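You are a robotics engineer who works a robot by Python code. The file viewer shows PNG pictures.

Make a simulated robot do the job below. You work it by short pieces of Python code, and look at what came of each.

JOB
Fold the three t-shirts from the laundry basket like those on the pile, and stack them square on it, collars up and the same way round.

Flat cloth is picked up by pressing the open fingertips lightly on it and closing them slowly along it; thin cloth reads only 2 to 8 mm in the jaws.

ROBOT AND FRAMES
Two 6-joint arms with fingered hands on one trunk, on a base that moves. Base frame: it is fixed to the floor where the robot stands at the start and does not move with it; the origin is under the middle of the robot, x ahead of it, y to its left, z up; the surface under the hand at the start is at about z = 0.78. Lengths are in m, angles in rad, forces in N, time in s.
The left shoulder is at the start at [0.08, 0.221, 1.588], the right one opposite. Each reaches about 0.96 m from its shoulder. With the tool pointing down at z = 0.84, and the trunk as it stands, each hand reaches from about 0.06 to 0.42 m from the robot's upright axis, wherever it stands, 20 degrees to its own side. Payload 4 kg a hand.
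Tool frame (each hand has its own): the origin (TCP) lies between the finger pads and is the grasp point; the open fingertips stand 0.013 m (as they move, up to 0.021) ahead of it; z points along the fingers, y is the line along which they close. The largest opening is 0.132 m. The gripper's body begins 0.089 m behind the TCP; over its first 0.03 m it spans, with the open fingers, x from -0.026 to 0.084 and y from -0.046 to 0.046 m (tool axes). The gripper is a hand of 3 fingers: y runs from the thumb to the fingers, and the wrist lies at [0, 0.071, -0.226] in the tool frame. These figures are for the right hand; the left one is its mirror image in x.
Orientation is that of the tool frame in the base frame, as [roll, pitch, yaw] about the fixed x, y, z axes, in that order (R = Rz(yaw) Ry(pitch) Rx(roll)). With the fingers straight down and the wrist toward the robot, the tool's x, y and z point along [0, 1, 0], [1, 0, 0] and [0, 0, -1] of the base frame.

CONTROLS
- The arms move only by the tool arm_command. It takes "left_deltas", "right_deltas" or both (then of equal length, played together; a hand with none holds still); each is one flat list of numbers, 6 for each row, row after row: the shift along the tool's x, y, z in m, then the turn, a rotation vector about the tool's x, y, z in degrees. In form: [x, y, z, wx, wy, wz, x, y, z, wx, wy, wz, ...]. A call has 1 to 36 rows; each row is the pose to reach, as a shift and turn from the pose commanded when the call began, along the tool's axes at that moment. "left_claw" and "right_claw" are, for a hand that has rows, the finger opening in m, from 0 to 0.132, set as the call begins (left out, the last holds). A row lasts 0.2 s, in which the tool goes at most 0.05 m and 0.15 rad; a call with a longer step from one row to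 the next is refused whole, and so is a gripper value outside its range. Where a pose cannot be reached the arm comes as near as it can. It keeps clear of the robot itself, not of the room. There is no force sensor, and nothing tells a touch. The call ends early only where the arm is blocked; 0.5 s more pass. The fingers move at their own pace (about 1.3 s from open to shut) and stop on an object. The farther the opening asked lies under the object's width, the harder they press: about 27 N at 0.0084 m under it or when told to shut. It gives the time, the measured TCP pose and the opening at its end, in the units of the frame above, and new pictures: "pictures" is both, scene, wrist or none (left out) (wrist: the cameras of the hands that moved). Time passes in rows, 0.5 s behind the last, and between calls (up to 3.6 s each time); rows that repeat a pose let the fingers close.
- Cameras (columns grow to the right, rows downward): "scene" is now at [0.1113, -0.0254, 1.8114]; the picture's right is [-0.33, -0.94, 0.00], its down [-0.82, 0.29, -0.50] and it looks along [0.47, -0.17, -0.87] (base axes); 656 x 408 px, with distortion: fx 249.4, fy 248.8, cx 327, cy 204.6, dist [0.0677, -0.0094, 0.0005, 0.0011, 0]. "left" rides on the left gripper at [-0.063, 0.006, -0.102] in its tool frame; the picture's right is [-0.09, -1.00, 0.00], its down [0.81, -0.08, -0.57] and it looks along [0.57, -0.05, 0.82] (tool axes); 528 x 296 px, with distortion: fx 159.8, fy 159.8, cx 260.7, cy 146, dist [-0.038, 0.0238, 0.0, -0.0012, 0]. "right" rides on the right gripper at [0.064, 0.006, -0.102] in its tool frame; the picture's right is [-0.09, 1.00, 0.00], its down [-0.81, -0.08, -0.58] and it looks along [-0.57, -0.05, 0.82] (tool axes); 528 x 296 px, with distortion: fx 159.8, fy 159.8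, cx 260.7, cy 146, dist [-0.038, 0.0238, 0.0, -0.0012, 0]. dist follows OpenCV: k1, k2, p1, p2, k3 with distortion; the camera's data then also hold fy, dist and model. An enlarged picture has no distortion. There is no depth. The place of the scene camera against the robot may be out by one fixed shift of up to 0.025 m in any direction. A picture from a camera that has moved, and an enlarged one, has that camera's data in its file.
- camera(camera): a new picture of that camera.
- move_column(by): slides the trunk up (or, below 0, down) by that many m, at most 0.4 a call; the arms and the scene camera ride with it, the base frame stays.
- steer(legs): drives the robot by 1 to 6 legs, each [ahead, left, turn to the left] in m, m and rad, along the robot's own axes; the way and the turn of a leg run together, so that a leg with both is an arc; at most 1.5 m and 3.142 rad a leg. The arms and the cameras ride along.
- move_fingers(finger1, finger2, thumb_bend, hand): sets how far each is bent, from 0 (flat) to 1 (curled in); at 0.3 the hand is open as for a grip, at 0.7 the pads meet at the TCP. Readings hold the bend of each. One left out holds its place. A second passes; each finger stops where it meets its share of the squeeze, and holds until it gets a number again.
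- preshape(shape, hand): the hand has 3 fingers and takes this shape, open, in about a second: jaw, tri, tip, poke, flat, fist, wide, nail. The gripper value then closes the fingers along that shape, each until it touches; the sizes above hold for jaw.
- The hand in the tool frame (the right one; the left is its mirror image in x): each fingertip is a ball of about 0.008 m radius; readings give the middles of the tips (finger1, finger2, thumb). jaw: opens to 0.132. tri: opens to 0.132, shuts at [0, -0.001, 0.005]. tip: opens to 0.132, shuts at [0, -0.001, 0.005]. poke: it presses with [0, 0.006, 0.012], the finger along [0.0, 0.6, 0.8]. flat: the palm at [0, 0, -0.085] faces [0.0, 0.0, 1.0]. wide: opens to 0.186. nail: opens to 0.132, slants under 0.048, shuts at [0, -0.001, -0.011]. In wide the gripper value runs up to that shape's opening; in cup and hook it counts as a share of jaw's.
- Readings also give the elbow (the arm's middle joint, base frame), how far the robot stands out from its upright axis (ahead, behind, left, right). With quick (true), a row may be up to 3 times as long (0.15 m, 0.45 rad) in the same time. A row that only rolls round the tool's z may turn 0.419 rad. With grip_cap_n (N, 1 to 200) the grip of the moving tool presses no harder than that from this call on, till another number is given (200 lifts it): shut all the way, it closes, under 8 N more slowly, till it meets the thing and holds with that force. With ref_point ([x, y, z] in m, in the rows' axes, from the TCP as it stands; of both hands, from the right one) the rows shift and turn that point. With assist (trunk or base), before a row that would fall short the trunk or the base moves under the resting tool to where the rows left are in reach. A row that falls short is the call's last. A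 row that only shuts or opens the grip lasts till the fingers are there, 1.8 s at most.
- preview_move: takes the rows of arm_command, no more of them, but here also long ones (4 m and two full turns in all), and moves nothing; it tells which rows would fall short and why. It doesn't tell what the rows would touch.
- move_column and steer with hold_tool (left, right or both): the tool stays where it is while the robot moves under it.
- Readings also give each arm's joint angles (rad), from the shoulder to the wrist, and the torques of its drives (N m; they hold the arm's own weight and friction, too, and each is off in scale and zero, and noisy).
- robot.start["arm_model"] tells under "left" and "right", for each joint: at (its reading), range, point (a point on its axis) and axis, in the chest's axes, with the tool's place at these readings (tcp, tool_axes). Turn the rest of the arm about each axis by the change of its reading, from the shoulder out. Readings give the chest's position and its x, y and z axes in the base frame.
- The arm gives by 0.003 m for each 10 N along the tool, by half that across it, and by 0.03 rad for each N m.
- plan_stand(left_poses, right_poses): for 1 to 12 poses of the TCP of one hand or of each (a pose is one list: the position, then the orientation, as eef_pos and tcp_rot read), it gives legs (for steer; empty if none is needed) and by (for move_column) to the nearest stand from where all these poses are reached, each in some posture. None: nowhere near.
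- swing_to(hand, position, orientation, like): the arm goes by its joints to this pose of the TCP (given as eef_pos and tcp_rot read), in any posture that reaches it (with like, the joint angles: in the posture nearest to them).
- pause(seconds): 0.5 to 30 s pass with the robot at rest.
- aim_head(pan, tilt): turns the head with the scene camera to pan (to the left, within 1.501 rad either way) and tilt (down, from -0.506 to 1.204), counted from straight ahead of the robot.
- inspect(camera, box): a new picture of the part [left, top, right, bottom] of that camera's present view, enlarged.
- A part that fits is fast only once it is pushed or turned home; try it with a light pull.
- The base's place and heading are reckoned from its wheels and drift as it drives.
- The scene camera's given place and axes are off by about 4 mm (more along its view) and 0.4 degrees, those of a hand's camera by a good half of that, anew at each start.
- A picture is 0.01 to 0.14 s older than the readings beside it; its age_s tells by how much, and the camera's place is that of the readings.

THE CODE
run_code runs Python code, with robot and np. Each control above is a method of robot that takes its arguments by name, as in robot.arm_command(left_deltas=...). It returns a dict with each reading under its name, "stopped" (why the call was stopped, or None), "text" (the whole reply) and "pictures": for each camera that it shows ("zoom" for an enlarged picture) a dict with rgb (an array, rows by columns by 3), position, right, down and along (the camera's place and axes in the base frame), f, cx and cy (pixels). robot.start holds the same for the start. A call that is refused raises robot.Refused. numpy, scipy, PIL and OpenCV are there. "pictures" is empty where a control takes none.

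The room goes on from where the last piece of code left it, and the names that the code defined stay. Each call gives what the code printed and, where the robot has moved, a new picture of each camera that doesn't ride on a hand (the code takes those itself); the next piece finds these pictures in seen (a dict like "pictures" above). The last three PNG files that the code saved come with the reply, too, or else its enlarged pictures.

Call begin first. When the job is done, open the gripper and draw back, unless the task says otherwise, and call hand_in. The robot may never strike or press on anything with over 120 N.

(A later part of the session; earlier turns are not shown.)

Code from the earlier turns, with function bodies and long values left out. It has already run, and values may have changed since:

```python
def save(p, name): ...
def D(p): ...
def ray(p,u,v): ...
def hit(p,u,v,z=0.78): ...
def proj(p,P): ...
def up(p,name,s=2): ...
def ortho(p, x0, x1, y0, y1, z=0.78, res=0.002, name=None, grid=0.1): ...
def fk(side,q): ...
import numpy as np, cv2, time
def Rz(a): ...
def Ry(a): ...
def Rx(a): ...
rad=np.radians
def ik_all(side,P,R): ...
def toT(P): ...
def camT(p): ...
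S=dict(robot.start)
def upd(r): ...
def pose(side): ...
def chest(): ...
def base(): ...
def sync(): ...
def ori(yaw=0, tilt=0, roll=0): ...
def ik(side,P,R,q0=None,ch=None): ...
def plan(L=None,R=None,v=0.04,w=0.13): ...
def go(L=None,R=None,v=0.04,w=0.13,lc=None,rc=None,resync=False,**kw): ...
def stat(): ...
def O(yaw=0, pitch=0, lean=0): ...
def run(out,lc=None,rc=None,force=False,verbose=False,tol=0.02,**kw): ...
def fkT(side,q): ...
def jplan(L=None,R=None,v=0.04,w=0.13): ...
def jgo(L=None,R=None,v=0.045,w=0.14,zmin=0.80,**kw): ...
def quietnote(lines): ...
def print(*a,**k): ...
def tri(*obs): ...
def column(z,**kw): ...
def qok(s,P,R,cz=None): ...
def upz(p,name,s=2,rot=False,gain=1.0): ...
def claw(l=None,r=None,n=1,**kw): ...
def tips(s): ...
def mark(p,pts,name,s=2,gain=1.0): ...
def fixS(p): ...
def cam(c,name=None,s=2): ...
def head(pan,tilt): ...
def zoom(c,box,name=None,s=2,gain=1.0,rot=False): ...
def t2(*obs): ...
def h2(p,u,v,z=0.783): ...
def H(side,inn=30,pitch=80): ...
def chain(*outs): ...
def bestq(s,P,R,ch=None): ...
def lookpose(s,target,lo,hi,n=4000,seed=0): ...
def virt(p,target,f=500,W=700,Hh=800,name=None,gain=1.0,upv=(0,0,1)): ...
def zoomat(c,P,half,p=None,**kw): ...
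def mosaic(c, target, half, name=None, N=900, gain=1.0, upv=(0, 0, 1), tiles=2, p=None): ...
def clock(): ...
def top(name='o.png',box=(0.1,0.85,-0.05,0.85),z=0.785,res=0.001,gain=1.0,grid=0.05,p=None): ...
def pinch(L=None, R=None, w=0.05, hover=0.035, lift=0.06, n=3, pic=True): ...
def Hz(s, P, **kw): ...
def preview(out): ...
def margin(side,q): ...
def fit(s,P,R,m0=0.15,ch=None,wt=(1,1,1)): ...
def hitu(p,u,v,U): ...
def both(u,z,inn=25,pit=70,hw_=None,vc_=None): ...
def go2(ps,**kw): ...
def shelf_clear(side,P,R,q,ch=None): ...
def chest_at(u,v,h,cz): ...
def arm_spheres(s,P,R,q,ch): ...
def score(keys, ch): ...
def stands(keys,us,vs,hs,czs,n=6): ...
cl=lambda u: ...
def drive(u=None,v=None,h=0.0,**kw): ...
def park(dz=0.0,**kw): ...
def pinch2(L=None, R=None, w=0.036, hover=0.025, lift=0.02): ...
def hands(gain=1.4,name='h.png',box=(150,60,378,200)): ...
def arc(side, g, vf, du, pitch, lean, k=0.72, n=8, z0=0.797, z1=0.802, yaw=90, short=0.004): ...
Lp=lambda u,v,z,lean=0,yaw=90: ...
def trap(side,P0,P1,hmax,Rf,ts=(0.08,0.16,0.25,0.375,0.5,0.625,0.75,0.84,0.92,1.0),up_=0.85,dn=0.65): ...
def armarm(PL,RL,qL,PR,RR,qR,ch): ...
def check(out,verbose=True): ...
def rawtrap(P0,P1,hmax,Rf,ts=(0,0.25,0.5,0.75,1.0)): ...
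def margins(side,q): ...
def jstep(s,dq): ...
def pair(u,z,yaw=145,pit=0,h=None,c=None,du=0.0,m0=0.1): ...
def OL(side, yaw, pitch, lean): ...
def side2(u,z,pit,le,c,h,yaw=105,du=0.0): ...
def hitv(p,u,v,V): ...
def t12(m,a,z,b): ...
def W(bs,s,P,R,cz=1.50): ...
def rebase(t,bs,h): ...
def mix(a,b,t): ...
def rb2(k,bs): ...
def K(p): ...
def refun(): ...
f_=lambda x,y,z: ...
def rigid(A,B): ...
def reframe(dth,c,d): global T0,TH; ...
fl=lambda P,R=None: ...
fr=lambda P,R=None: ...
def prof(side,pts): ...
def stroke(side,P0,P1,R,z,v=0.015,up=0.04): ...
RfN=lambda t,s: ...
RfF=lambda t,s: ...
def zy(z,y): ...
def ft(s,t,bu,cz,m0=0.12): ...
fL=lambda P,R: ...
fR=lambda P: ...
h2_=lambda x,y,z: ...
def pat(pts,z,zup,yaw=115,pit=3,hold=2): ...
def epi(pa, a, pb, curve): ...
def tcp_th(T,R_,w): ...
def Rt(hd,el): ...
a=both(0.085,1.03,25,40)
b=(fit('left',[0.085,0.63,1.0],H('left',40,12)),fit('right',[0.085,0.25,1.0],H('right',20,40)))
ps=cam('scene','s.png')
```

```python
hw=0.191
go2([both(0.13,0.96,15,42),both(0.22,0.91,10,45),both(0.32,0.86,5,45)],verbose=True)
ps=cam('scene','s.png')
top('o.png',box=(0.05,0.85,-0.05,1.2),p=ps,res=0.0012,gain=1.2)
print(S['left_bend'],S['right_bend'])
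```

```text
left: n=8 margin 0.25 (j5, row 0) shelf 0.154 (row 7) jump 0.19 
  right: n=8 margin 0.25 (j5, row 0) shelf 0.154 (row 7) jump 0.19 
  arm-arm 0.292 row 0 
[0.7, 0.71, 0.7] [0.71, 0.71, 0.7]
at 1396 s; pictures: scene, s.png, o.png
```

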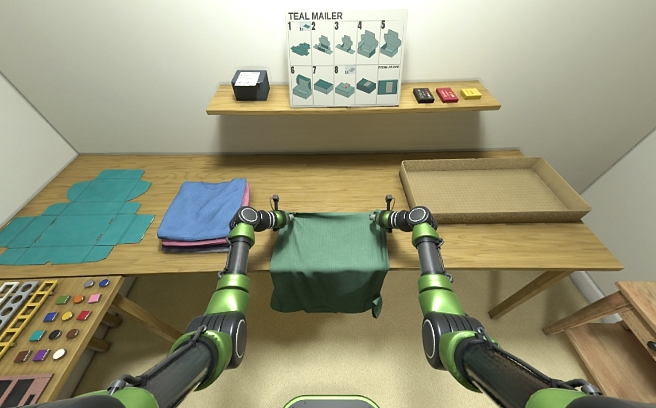

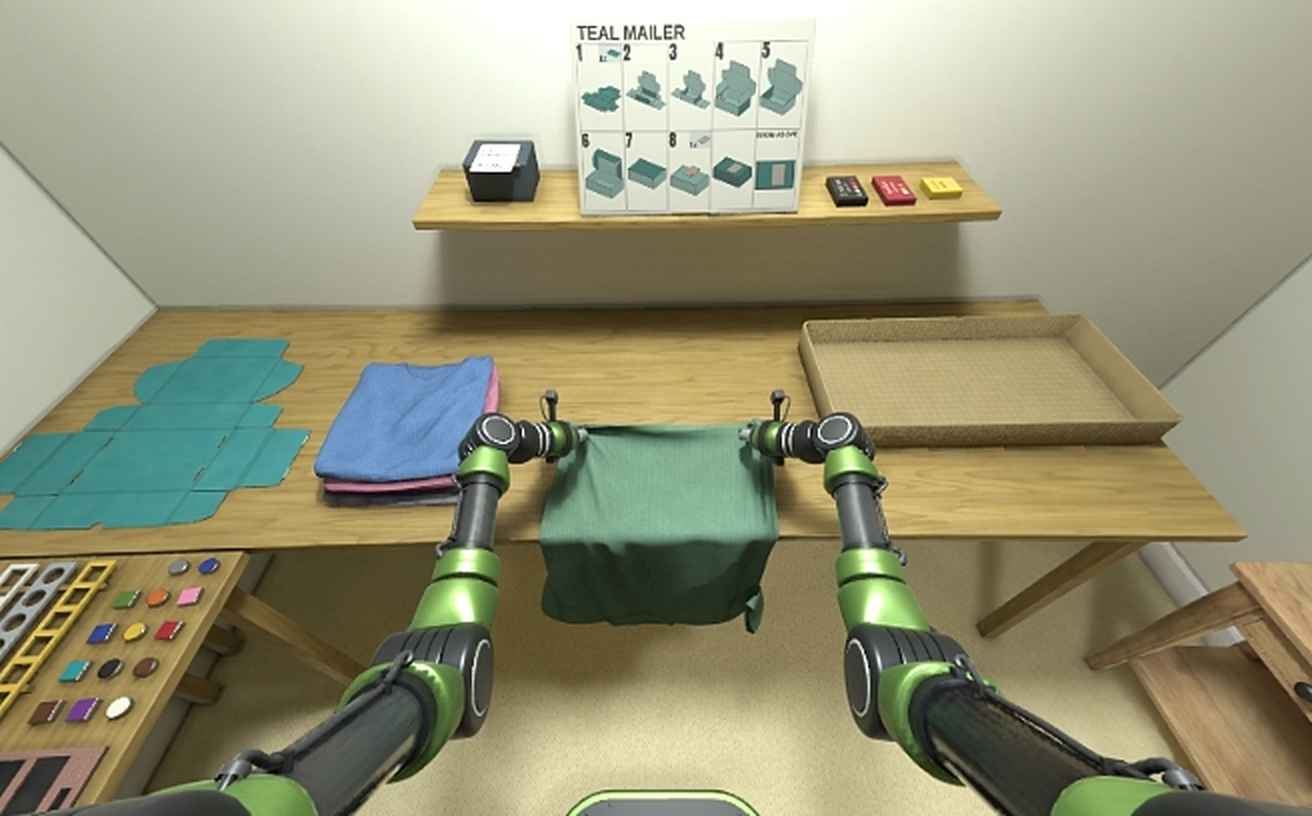

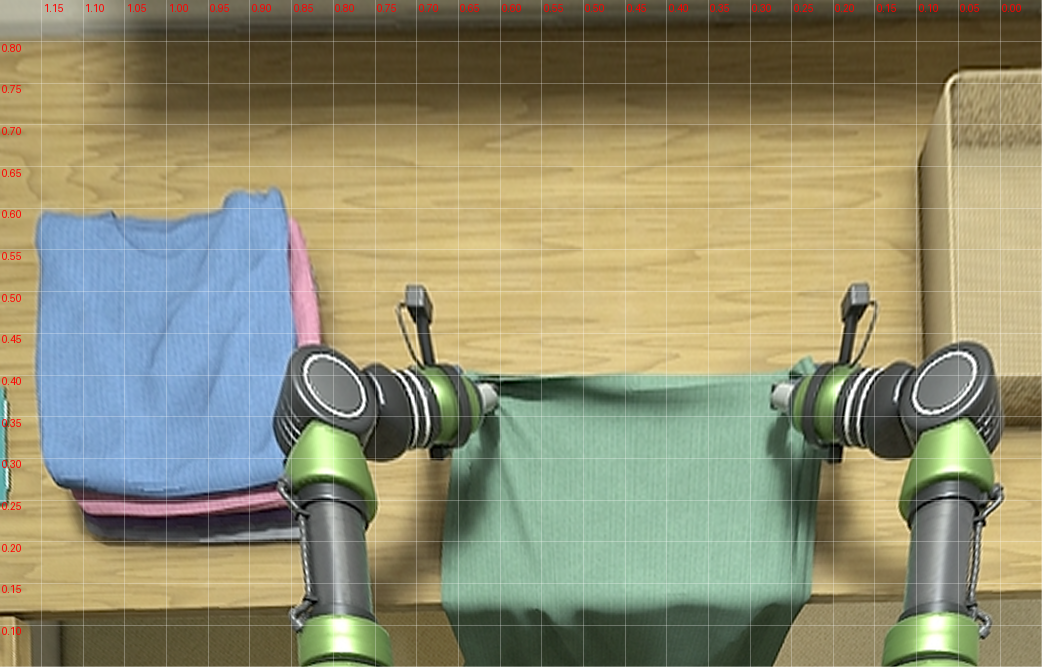

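```python
def edgefit(p,xs,y0,y1):
    # table front edge from the 1x scene picture: strongest vertical gradient
    g=p['rgb'].astype(float).sum(2); out=[]
    for x in xs:
        col=g[y0:y1,x-2:x+3].mean(1); d=np.diff(col); i=int(np.argmin(d)); w=np.maximum(0,-d[max(i-1,0):i+2]); yy=y0+max(i-1,0)+0.5+(w@np.arange(len(w)))/w.sum()
        out.append(hit(p,x,yy,0.78))
    return np.array(out)
E=edgefit(ps,[135,150,170,190,205,255,262,398,408,460,480,500,540,580,610],262,282)
print(E[:,:2].round(3)); c_=np.polyfit(E[:,1],E[:,0],1); print(c_,np.degrees(c_[0]),np.polyval(c_,0.44))
```

```text
[[ 0.121  1.146]
 [ 0.122  1.095]
 [ 0.124  1.027]
 [ 0.125  0.957]
 [ 0.126  0.904]
 [ 0.13   0.724]
 [ 0.13   0.698]
 [ 0.141  0.194]
 [ 0.141  0.157]
 [ 0.147 -0.032]
 [ 0.148 -0.103]
 [ 0.149 -0.174]
 [ 0.152 -0.311]
 [ 0.155 -0.446]
 [ 0.158 -0.545]]
[-0.02150726  0.14559836] -1.2322754632691812 0.1361351678352394
at 1396 s; pictures: none, as the robot has not moved
```

```python
reframe(rad(1.15),(0.136,0.44),(0.008,0.004)); stat()
drive(-0.03,0.445,0)
stat()
ps=cam('scene','s.png')
top('o.png',box=(0.05,0.85,-0.05,1.2),p=ps,res=0.0012,gain=1.2)
print(S['left_bend'],S['right_bend'])
```

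```text
left [0.3364 0.6297 0.86  ] err [0. 0. 0.] ang 0.0 w 0.0001 q [ 0.09  0.38  0.    1.17  0.94 -1.13  0.85]
right [0.3301 0.2526 0.8599] err [0. 0. 0.] ang 0.0 w 0.0 q [ 0.11  0.38  0.    1.17  0.95 -1.14  0.84]
base [-0.415  0.455 -0.017] chest z 1.3995 t 1395.2
left [0.731  0.6382 0.8611] err [0. 0. 0.] ang 0.0 w 0.0001 q [ 0.09  0.38  0.    1.17  0.94 -1.13  0.85]
right [0.7331 0.2607 0.8605] err [0. 0. 0.] ang 0.0 w 0.0 q [ 0.11  0.38  0.    1.18  0.95 -1.14  0.85]
base [-0.017  0.446  0.006] chest z 1.3998 t 1401.3
[0.7, 0.71, 0.7] [0.71, 0.71, 0.7]
at 1402 s; pictures: scene, s.png, o.png
```

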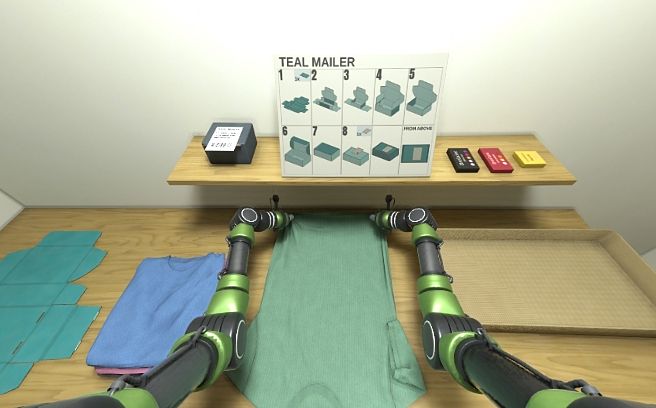

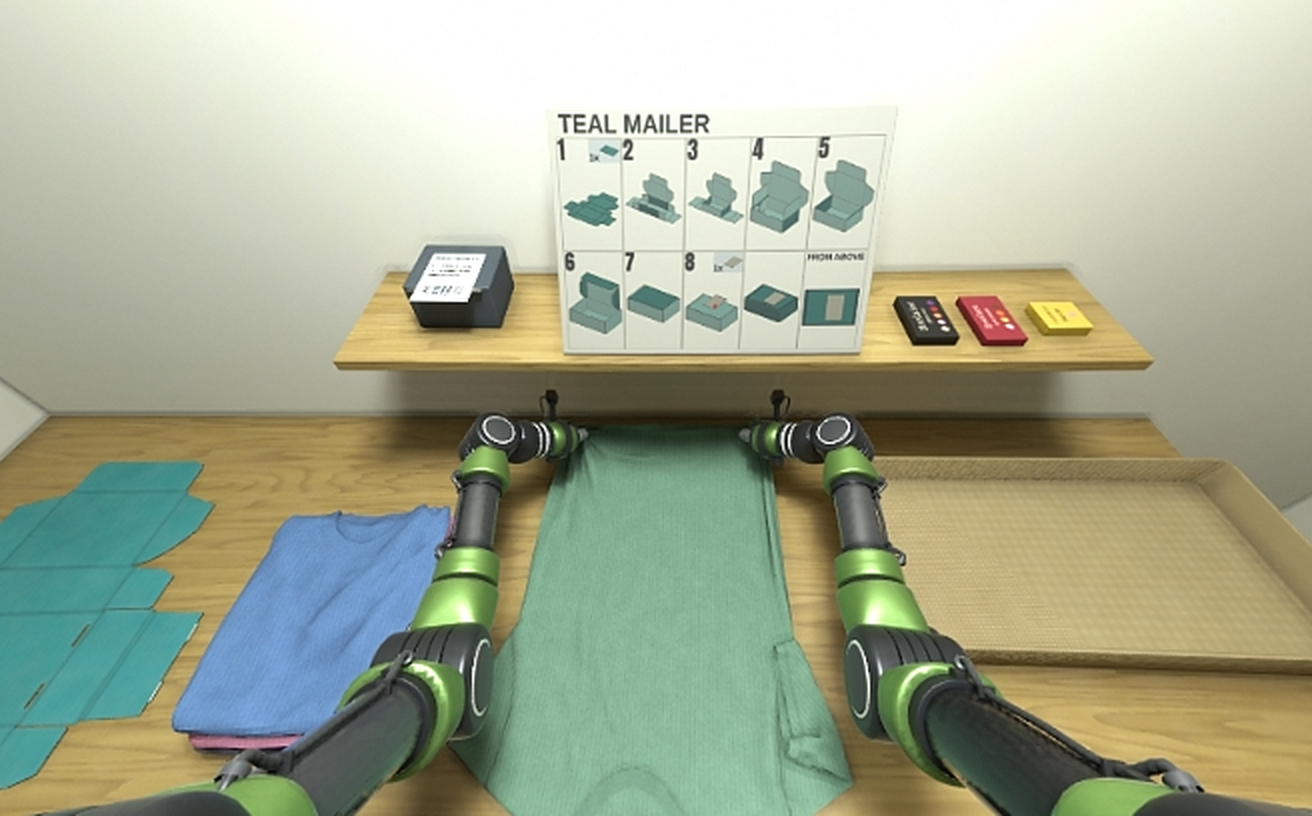

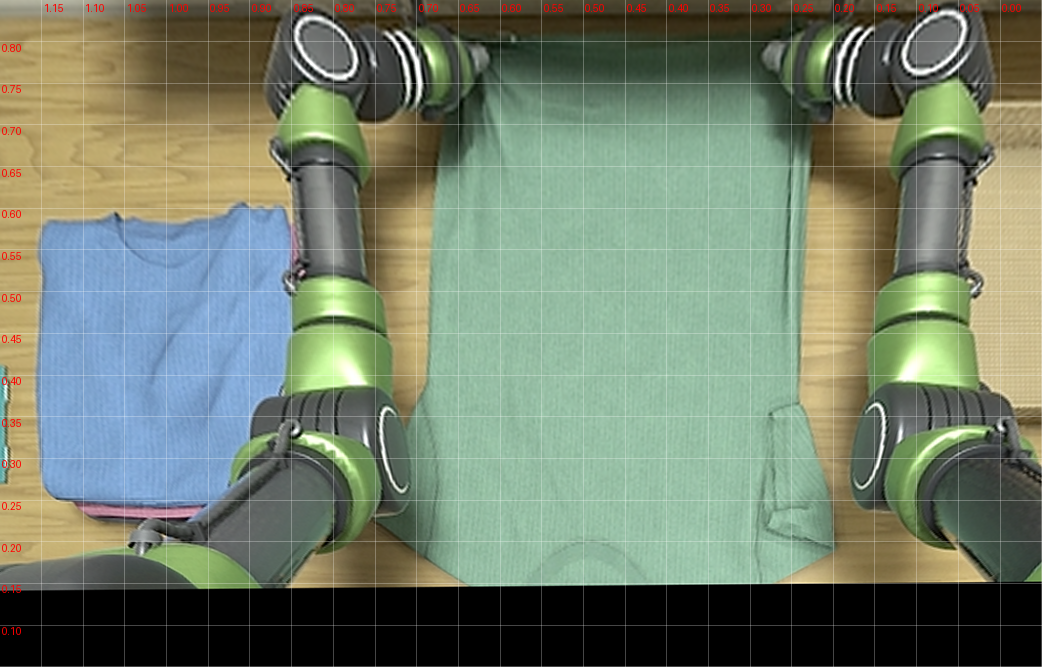

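```python
vc=0.449; hw=0.191
go2([both(0.765,0.835,5,40),both(0.785,0.810,5,33)],v=0.02,verbose=True)
head(0,1.05)
ps=cam('scene','s.png')
top('o.png',box=(0.05,0.87,0.0,0.9),p=ps,res=0.001,gain=1.2)
hands(gain=1.8)
```

```text
left: n=5 margin 0.41 (j3, row 4) shelf 0.045 (row 1) jump 0.21 
  right: n=5 margin 0.41 (j3, row 4) shelf 0.044 (row 4) jump 0.23 
  arm-arm 0.277 row 4
at 1406 s; pictures: scene, s.png, o.png, h.png
```

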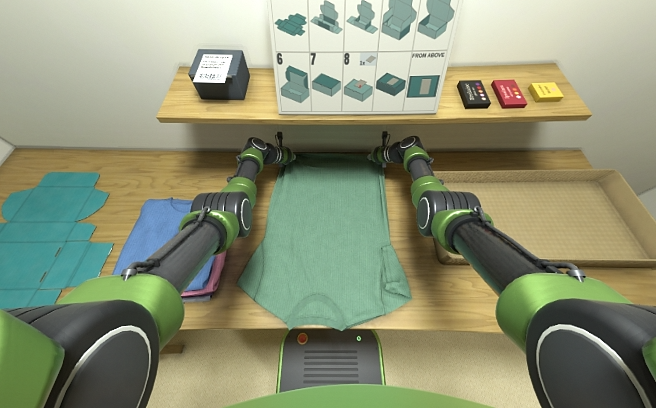

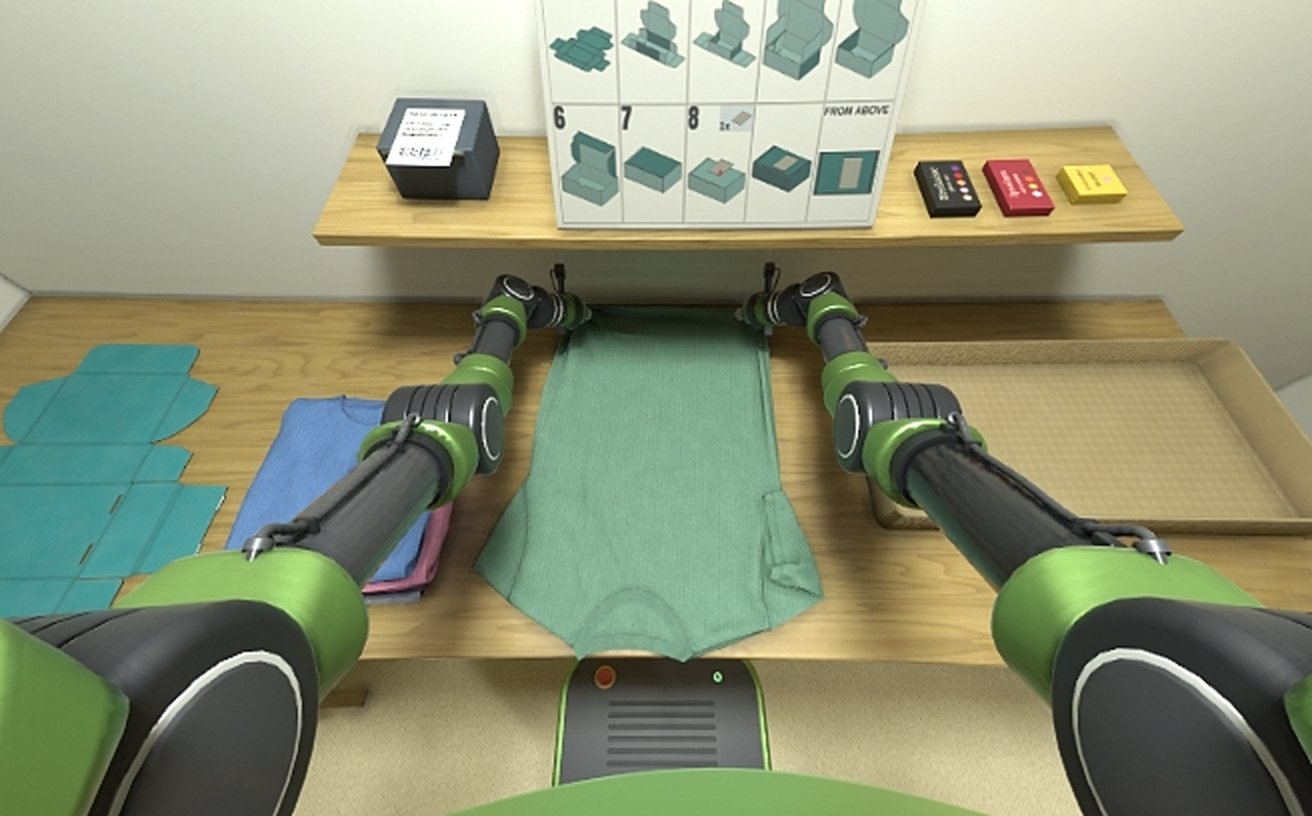

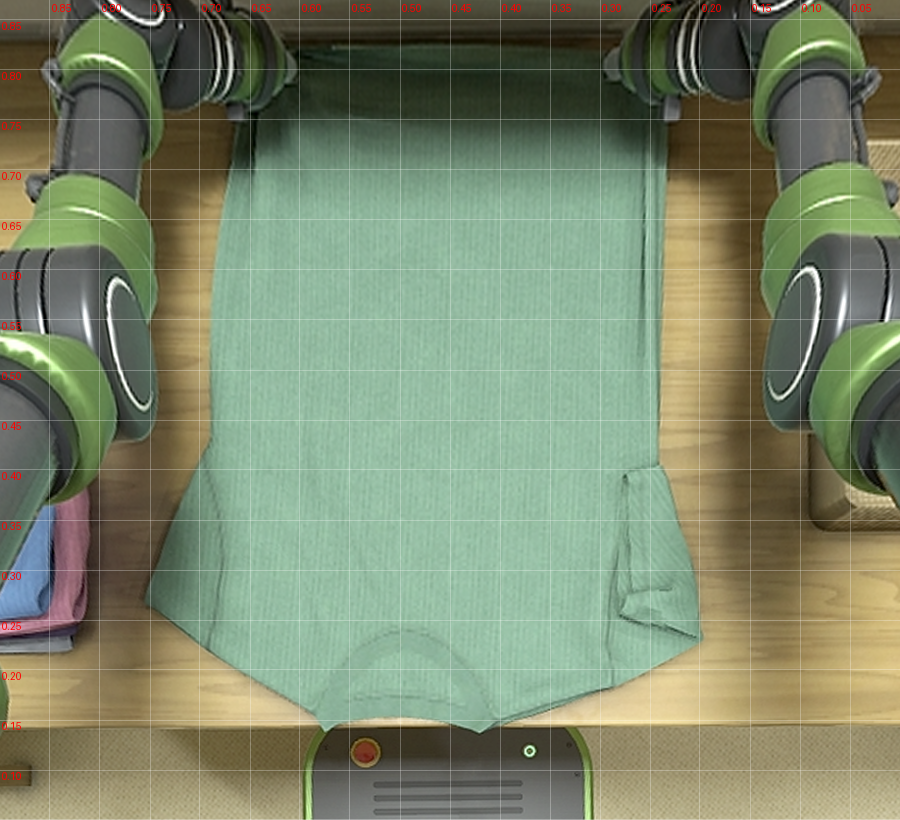

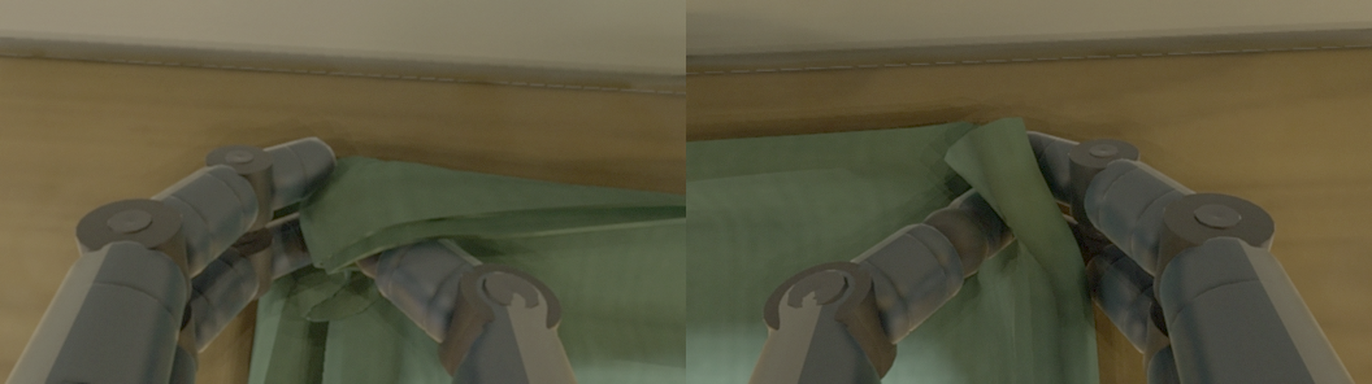

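```python
claw(l=0.04,r=0.04,n=3)
go2([both(0.803,0.818,5,33,hw_=0.215),both(0.805,0.835,5,35,hw_=.25),both(0.77,0.87,5,40,hw_=.275)],v=0.02,verbose=True)
hands(gain=1.9,box=(100,30,428,230))
go2([both(0.55,0.95,5,45,hw_=.33)],verbose=True)
ps=cam('scene')
top('o.png',box=(0.05,0.87,0.0,0.9),p=ps,res=0.001,gain=1.3)
```

```text
left: n=7 margin 0.41 (j3, row 1) shelf 0.012 (row 6) jump 0.19 
  right: n=7 margin 0.41 (j3, row 1) shelf 0.012 (row 6) jump 0.20 
  arm-arm 0.293 row 0 
  left: n=7 margin 0.32 (j5, row 6) shelf 0.010 (row 0) jump 0.18 
  right: n=7 margin 0.32 (j5, row 6) shelf 0.010 (row 0) jump 0.18 
  arm-arm 0.333 row 6
at 1414 s; pictures: scene, h.png, o.png
```

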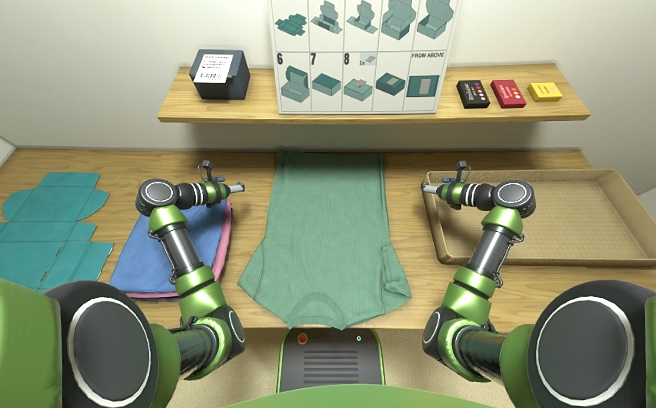

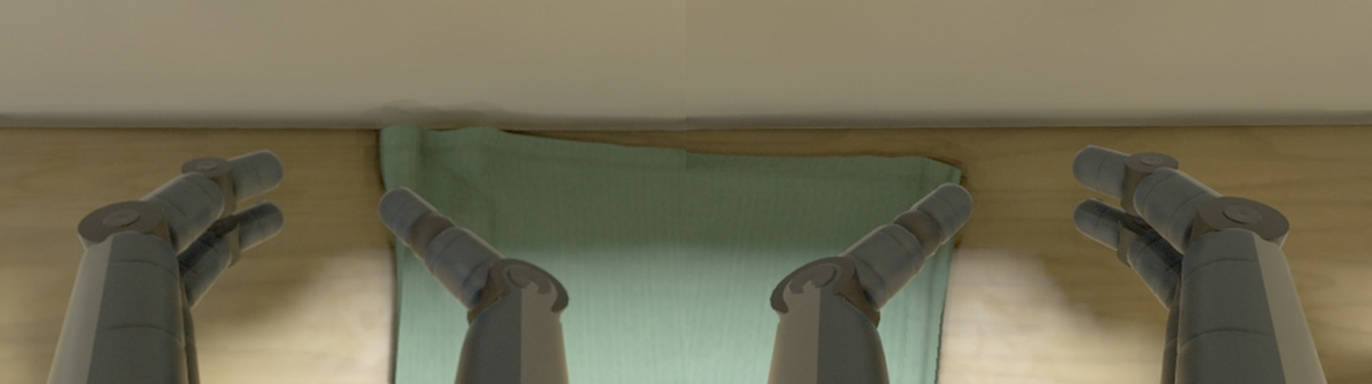

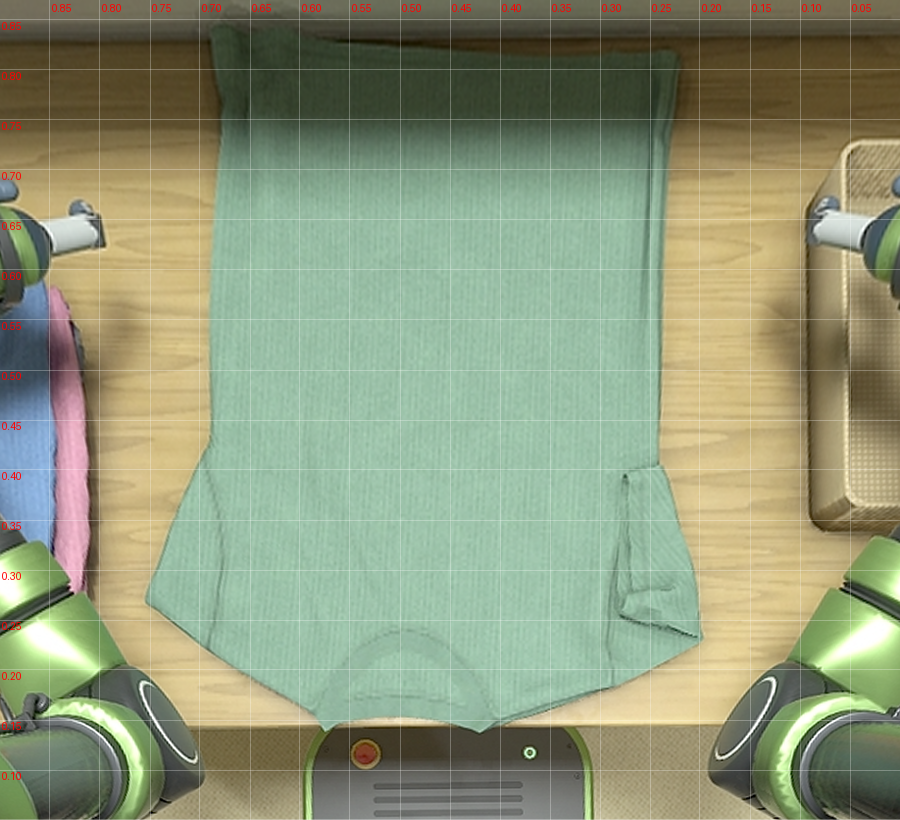

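```python
top('a.png',box=(0.12,0.48,0.58,0.88),p=ps,res=0.0004,gain=1.2)
top('b.png',box=(0.12,0.48,0.08,0.38),p=ps,res=0.0004,gain=1.2)
```

```text
at 1414 s; pictures: a.png, b.png
```

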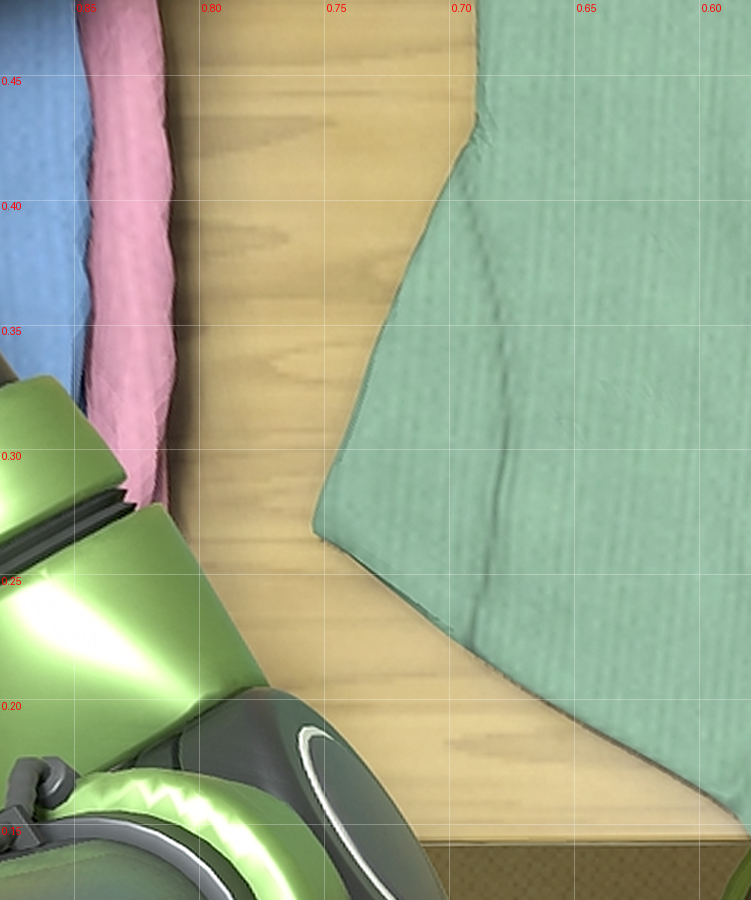

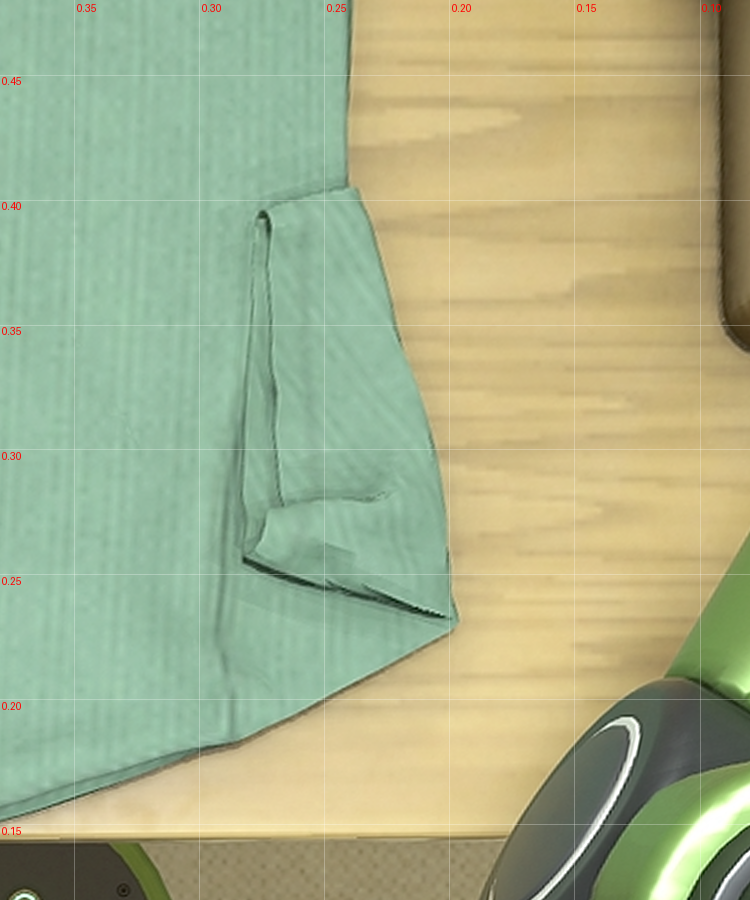

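```python
drive(-0.14,0.44,0.0); column(1.45)
Rr_=O(-95,6,0)
jgo(L=fit('left',[0.30,0.80,1.0],O(100,30)),R=fit('right',[0.262,0.265,0.87],Rr_,m0=0.1),rc=0.036,lc=0.04)
pr=cam('right'); mr=mosaic('right',[0.29,0.255,0.79],0.07,'r.png',gain=1.2,p=pr,upv=(1,0,0),tiles=1)
ps=cam('scene'); zs=zoomat('scene',[0.29,0.255,0.79],0.12,p=ps,name='a.png',gain=1.1)
top('o.png',box=(0.08,0.86,0.02,0.86),p=ps,res=0.001,gain=1.2); stat()
```

```text
left [0.2998 0.8026 1.001 ] err [-0.0002  0.0026  0.001 ] ang 0.004 w 0.0406 q [ 0.71 -0.14  0.    2.17  0.98 -1.87  1.23]
right [0.2599 0.2653 0.8709] err [-0.0021  0.0003  0.0009] ang 0.002 w 0.036 q [ 0.1  -0.26  0.    1.99  0.71 -1.62  1.6 ]
base [-0.138  0.442  0.013] chest z 1.4491 t 1419.1
at 1419 s; pictures: scene, r.png, a.png, o.png
```

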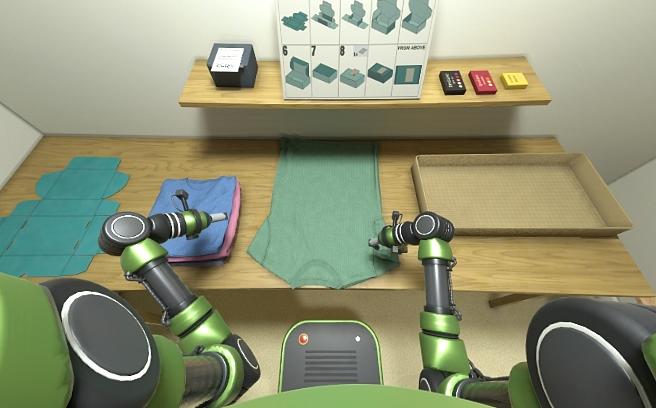

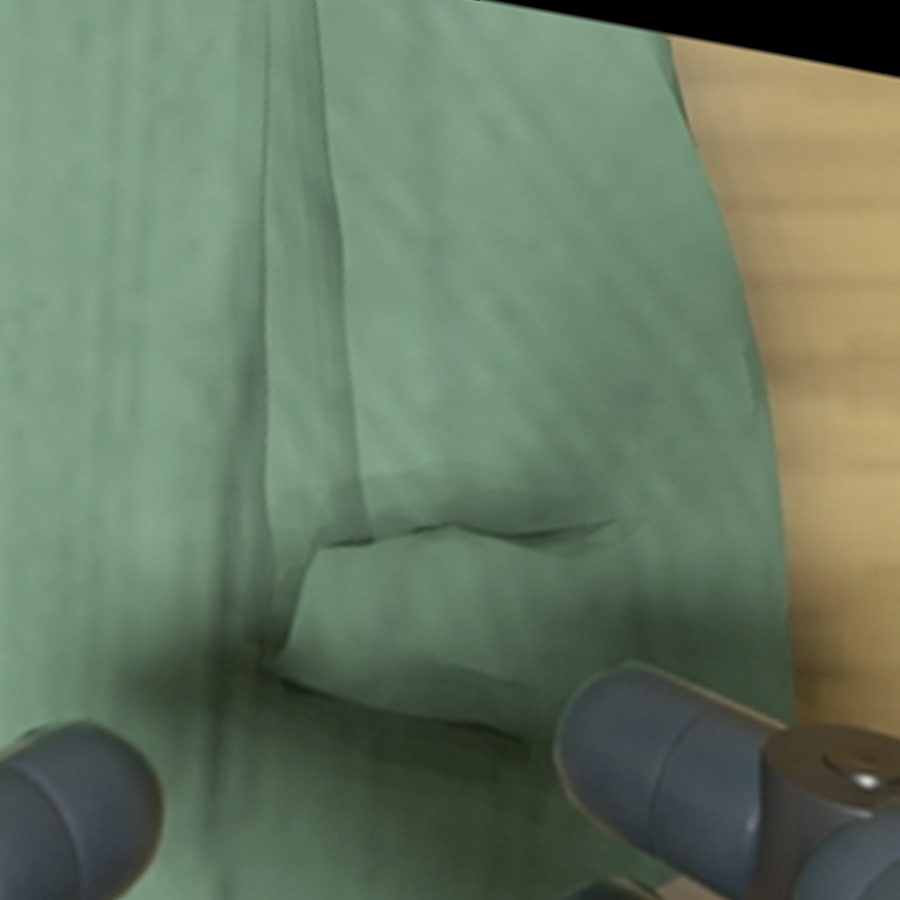

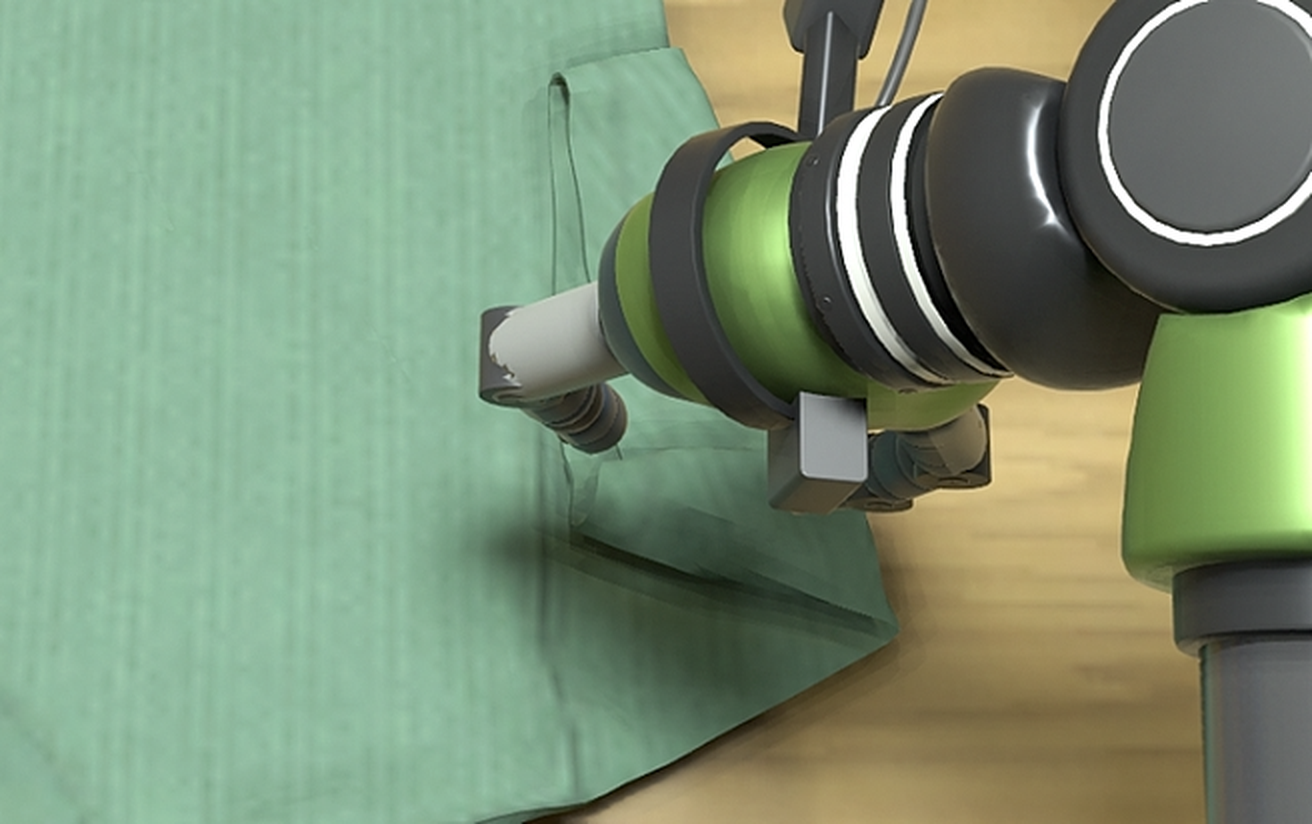

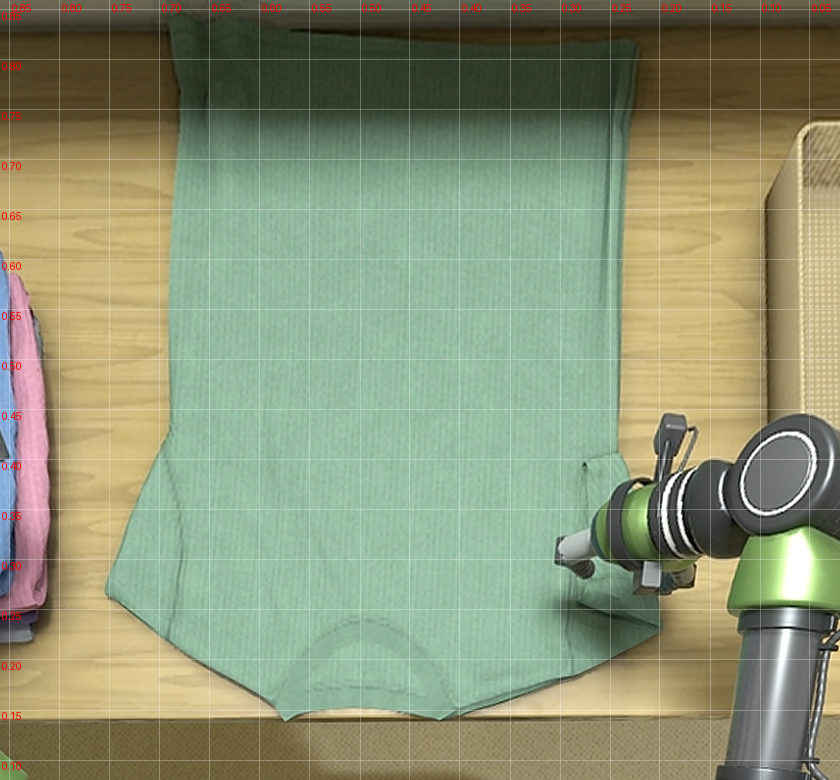

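```python
Rr_=O(-95,5,0); fr=lambda P,R=None:fit('right',P,Rr_ if R is None else R,m0=0.1)
c_=hit(mr,278,672,0.795); print(c_)
gr=np.array([c_[0]+0.014,c_[1]-0.017,0.8])
pinch2(R=(gr,Rr_,(0.09,0.996)),w=0.036,hover=0.025,lift=0.0)
go(R=[fr(gr+[0,-0.008,0.02]),fr(gr+[0,-0.045,0.055])],v=0.015); print(S['right_width'],S['right_bend'])
pr=cam('right','r.png'); ps=cam('scene'); zs=zoomat('scene',[0.29,0.24,0.80],0.14,p=ps,name='a.png',gain=1.1)
```

```text
[0.25592482 0.28158828 0.795     ]
right down [-0.0003 -0.0012  0.0015] 0.036
right shut 0.0001 [0.71, 0.7, 0.7]
0.0001 [0.72, 0.71, 0.7]
at 1426 s; pictures: scene, r.png, a.png
```

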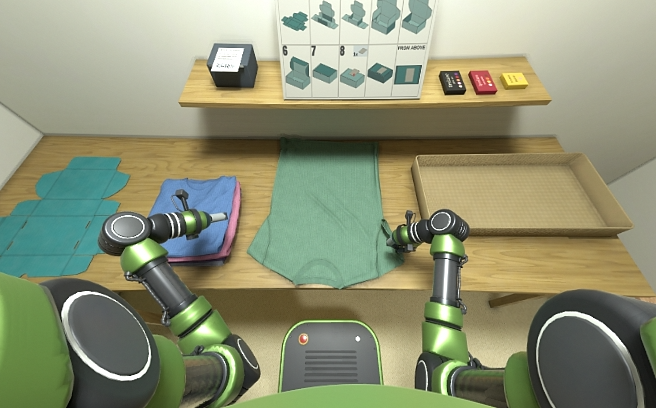

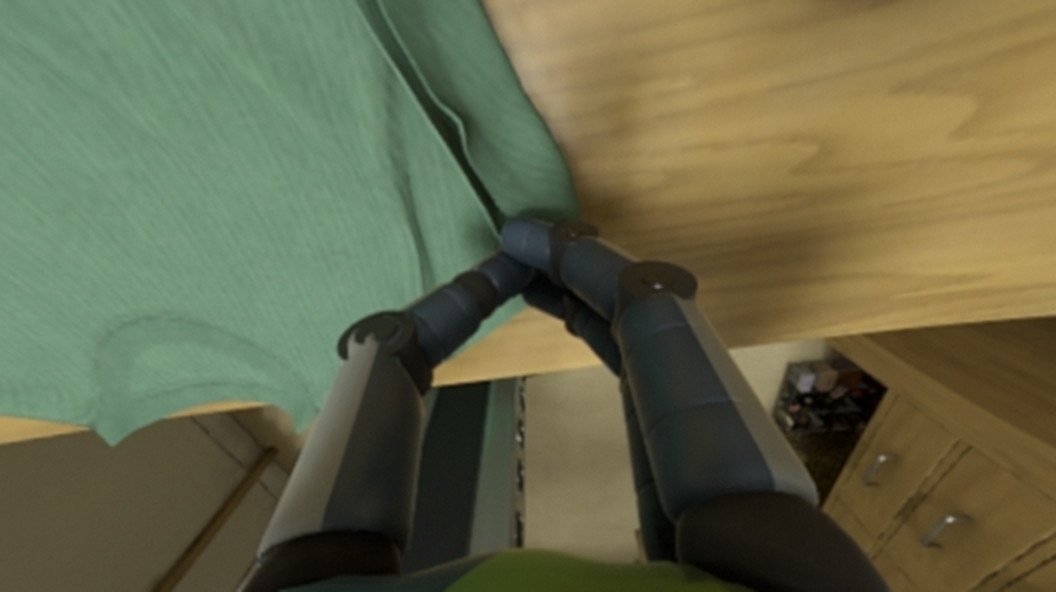

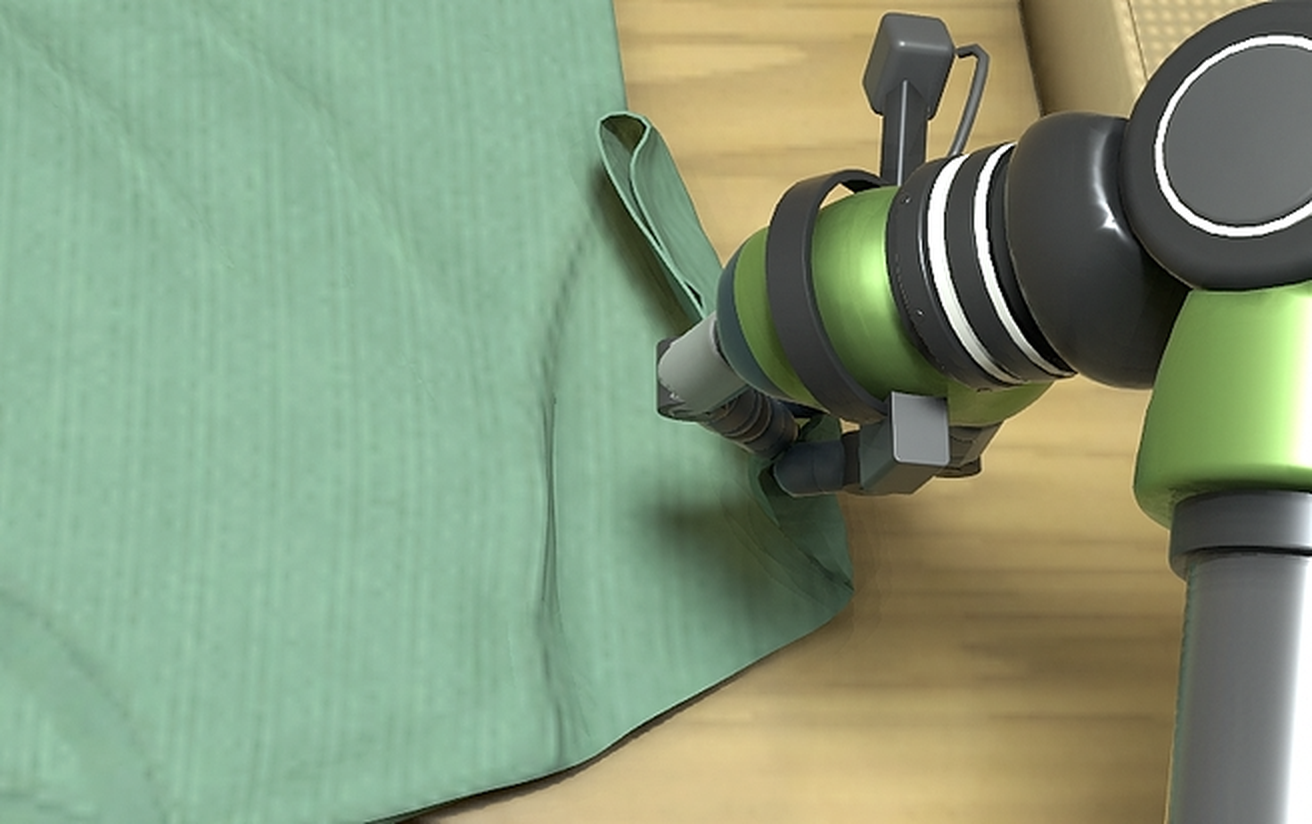

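```python
go(R=[fr([0.278,0.17,0.85]),fr([0.282,0.135,0.825]),fr([0.280,0.098,0.818])],v=[0.02,0.015,0.01]); print(S['right_width'],S['right_bend'])
top('o.png',box=(0.08,0.86,0.02,0.86),res=0.001,gain=1.2); pr=cam('right','r.png')
```

```text
0.0001 [0.72, 0.71, 0.7]
at 1433 s; pictures: scene, o.png, r.png
```

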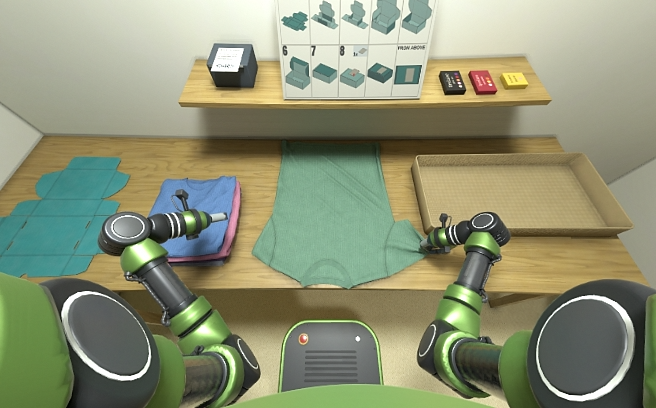

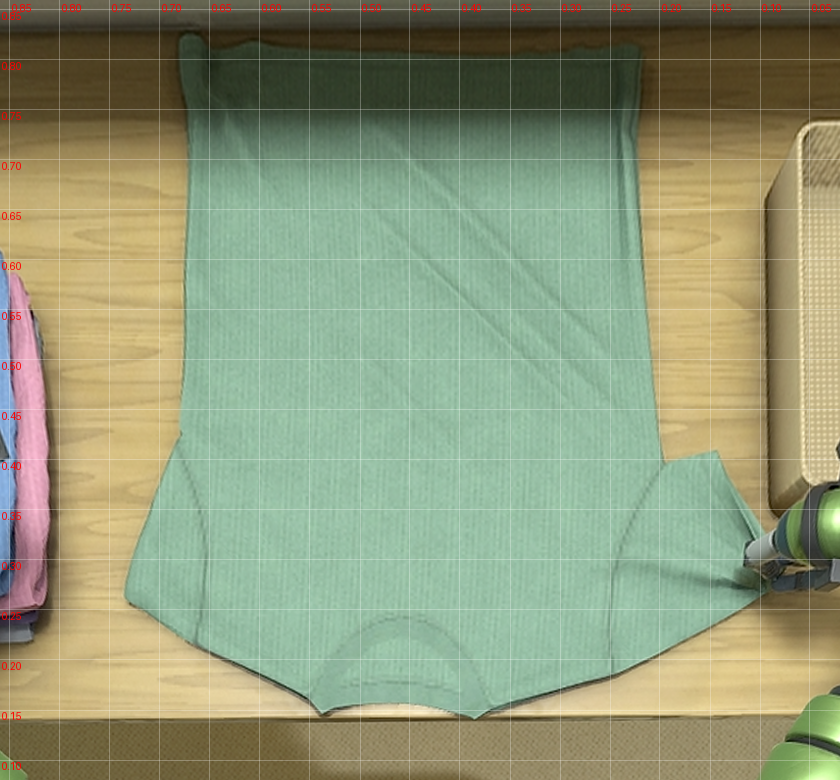

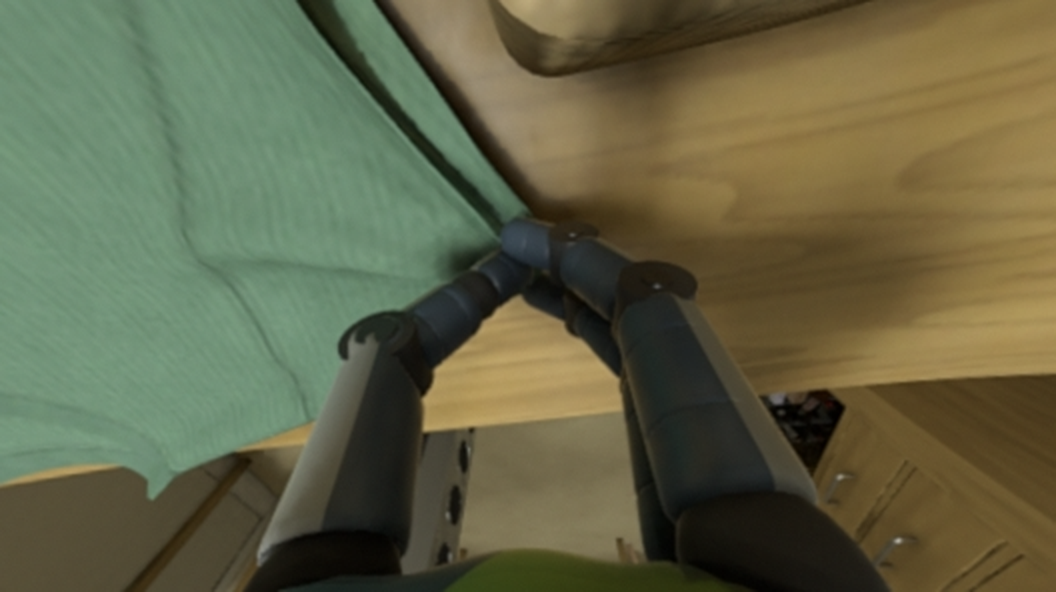

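```python
Rl=O(88,6,0); fl=lambda P,R=None:fit('left',P,Rl if R is None else R,m0=0.1)
g=np.array([0.279,0.714,0.7955])
go(L=[fl([0.29,0.74,0.92]),fl(g+[0,0.02,0.06])],lc=0.04,v=0.04,verbose=True)
pinch2(L=(g,Rl,(0.05,0.998)),w=0.04,lift=0)
go(L=[fl(g+[0.002,-0.012,0.035]),fl(g+[0.005,-0.045,0.085]),fl(g+[0.008,-0.065,0.10])],v=0.02); print(S['left_bend'])
pl=cam('left','l.png'); ps=cam('scene'); zs=zoomat('scene',[0.29,0.66,0.83],0.16,p=ps,name='a.png',gain=1.1)
```

```text
left: n=6 margin 0.10 (j5, row 3) shelf 0.094 (row 5) jump 0.11 
  arm-arm 0.287 row 0 
left down [0.0007 0.0007 0.0025] 0.0396
left shut 0.0 [0.7, 0.69, 0.7]
[0.74, 0.74, 0.76]
at 1441 s; pictures: scene, l.png, a.png
```

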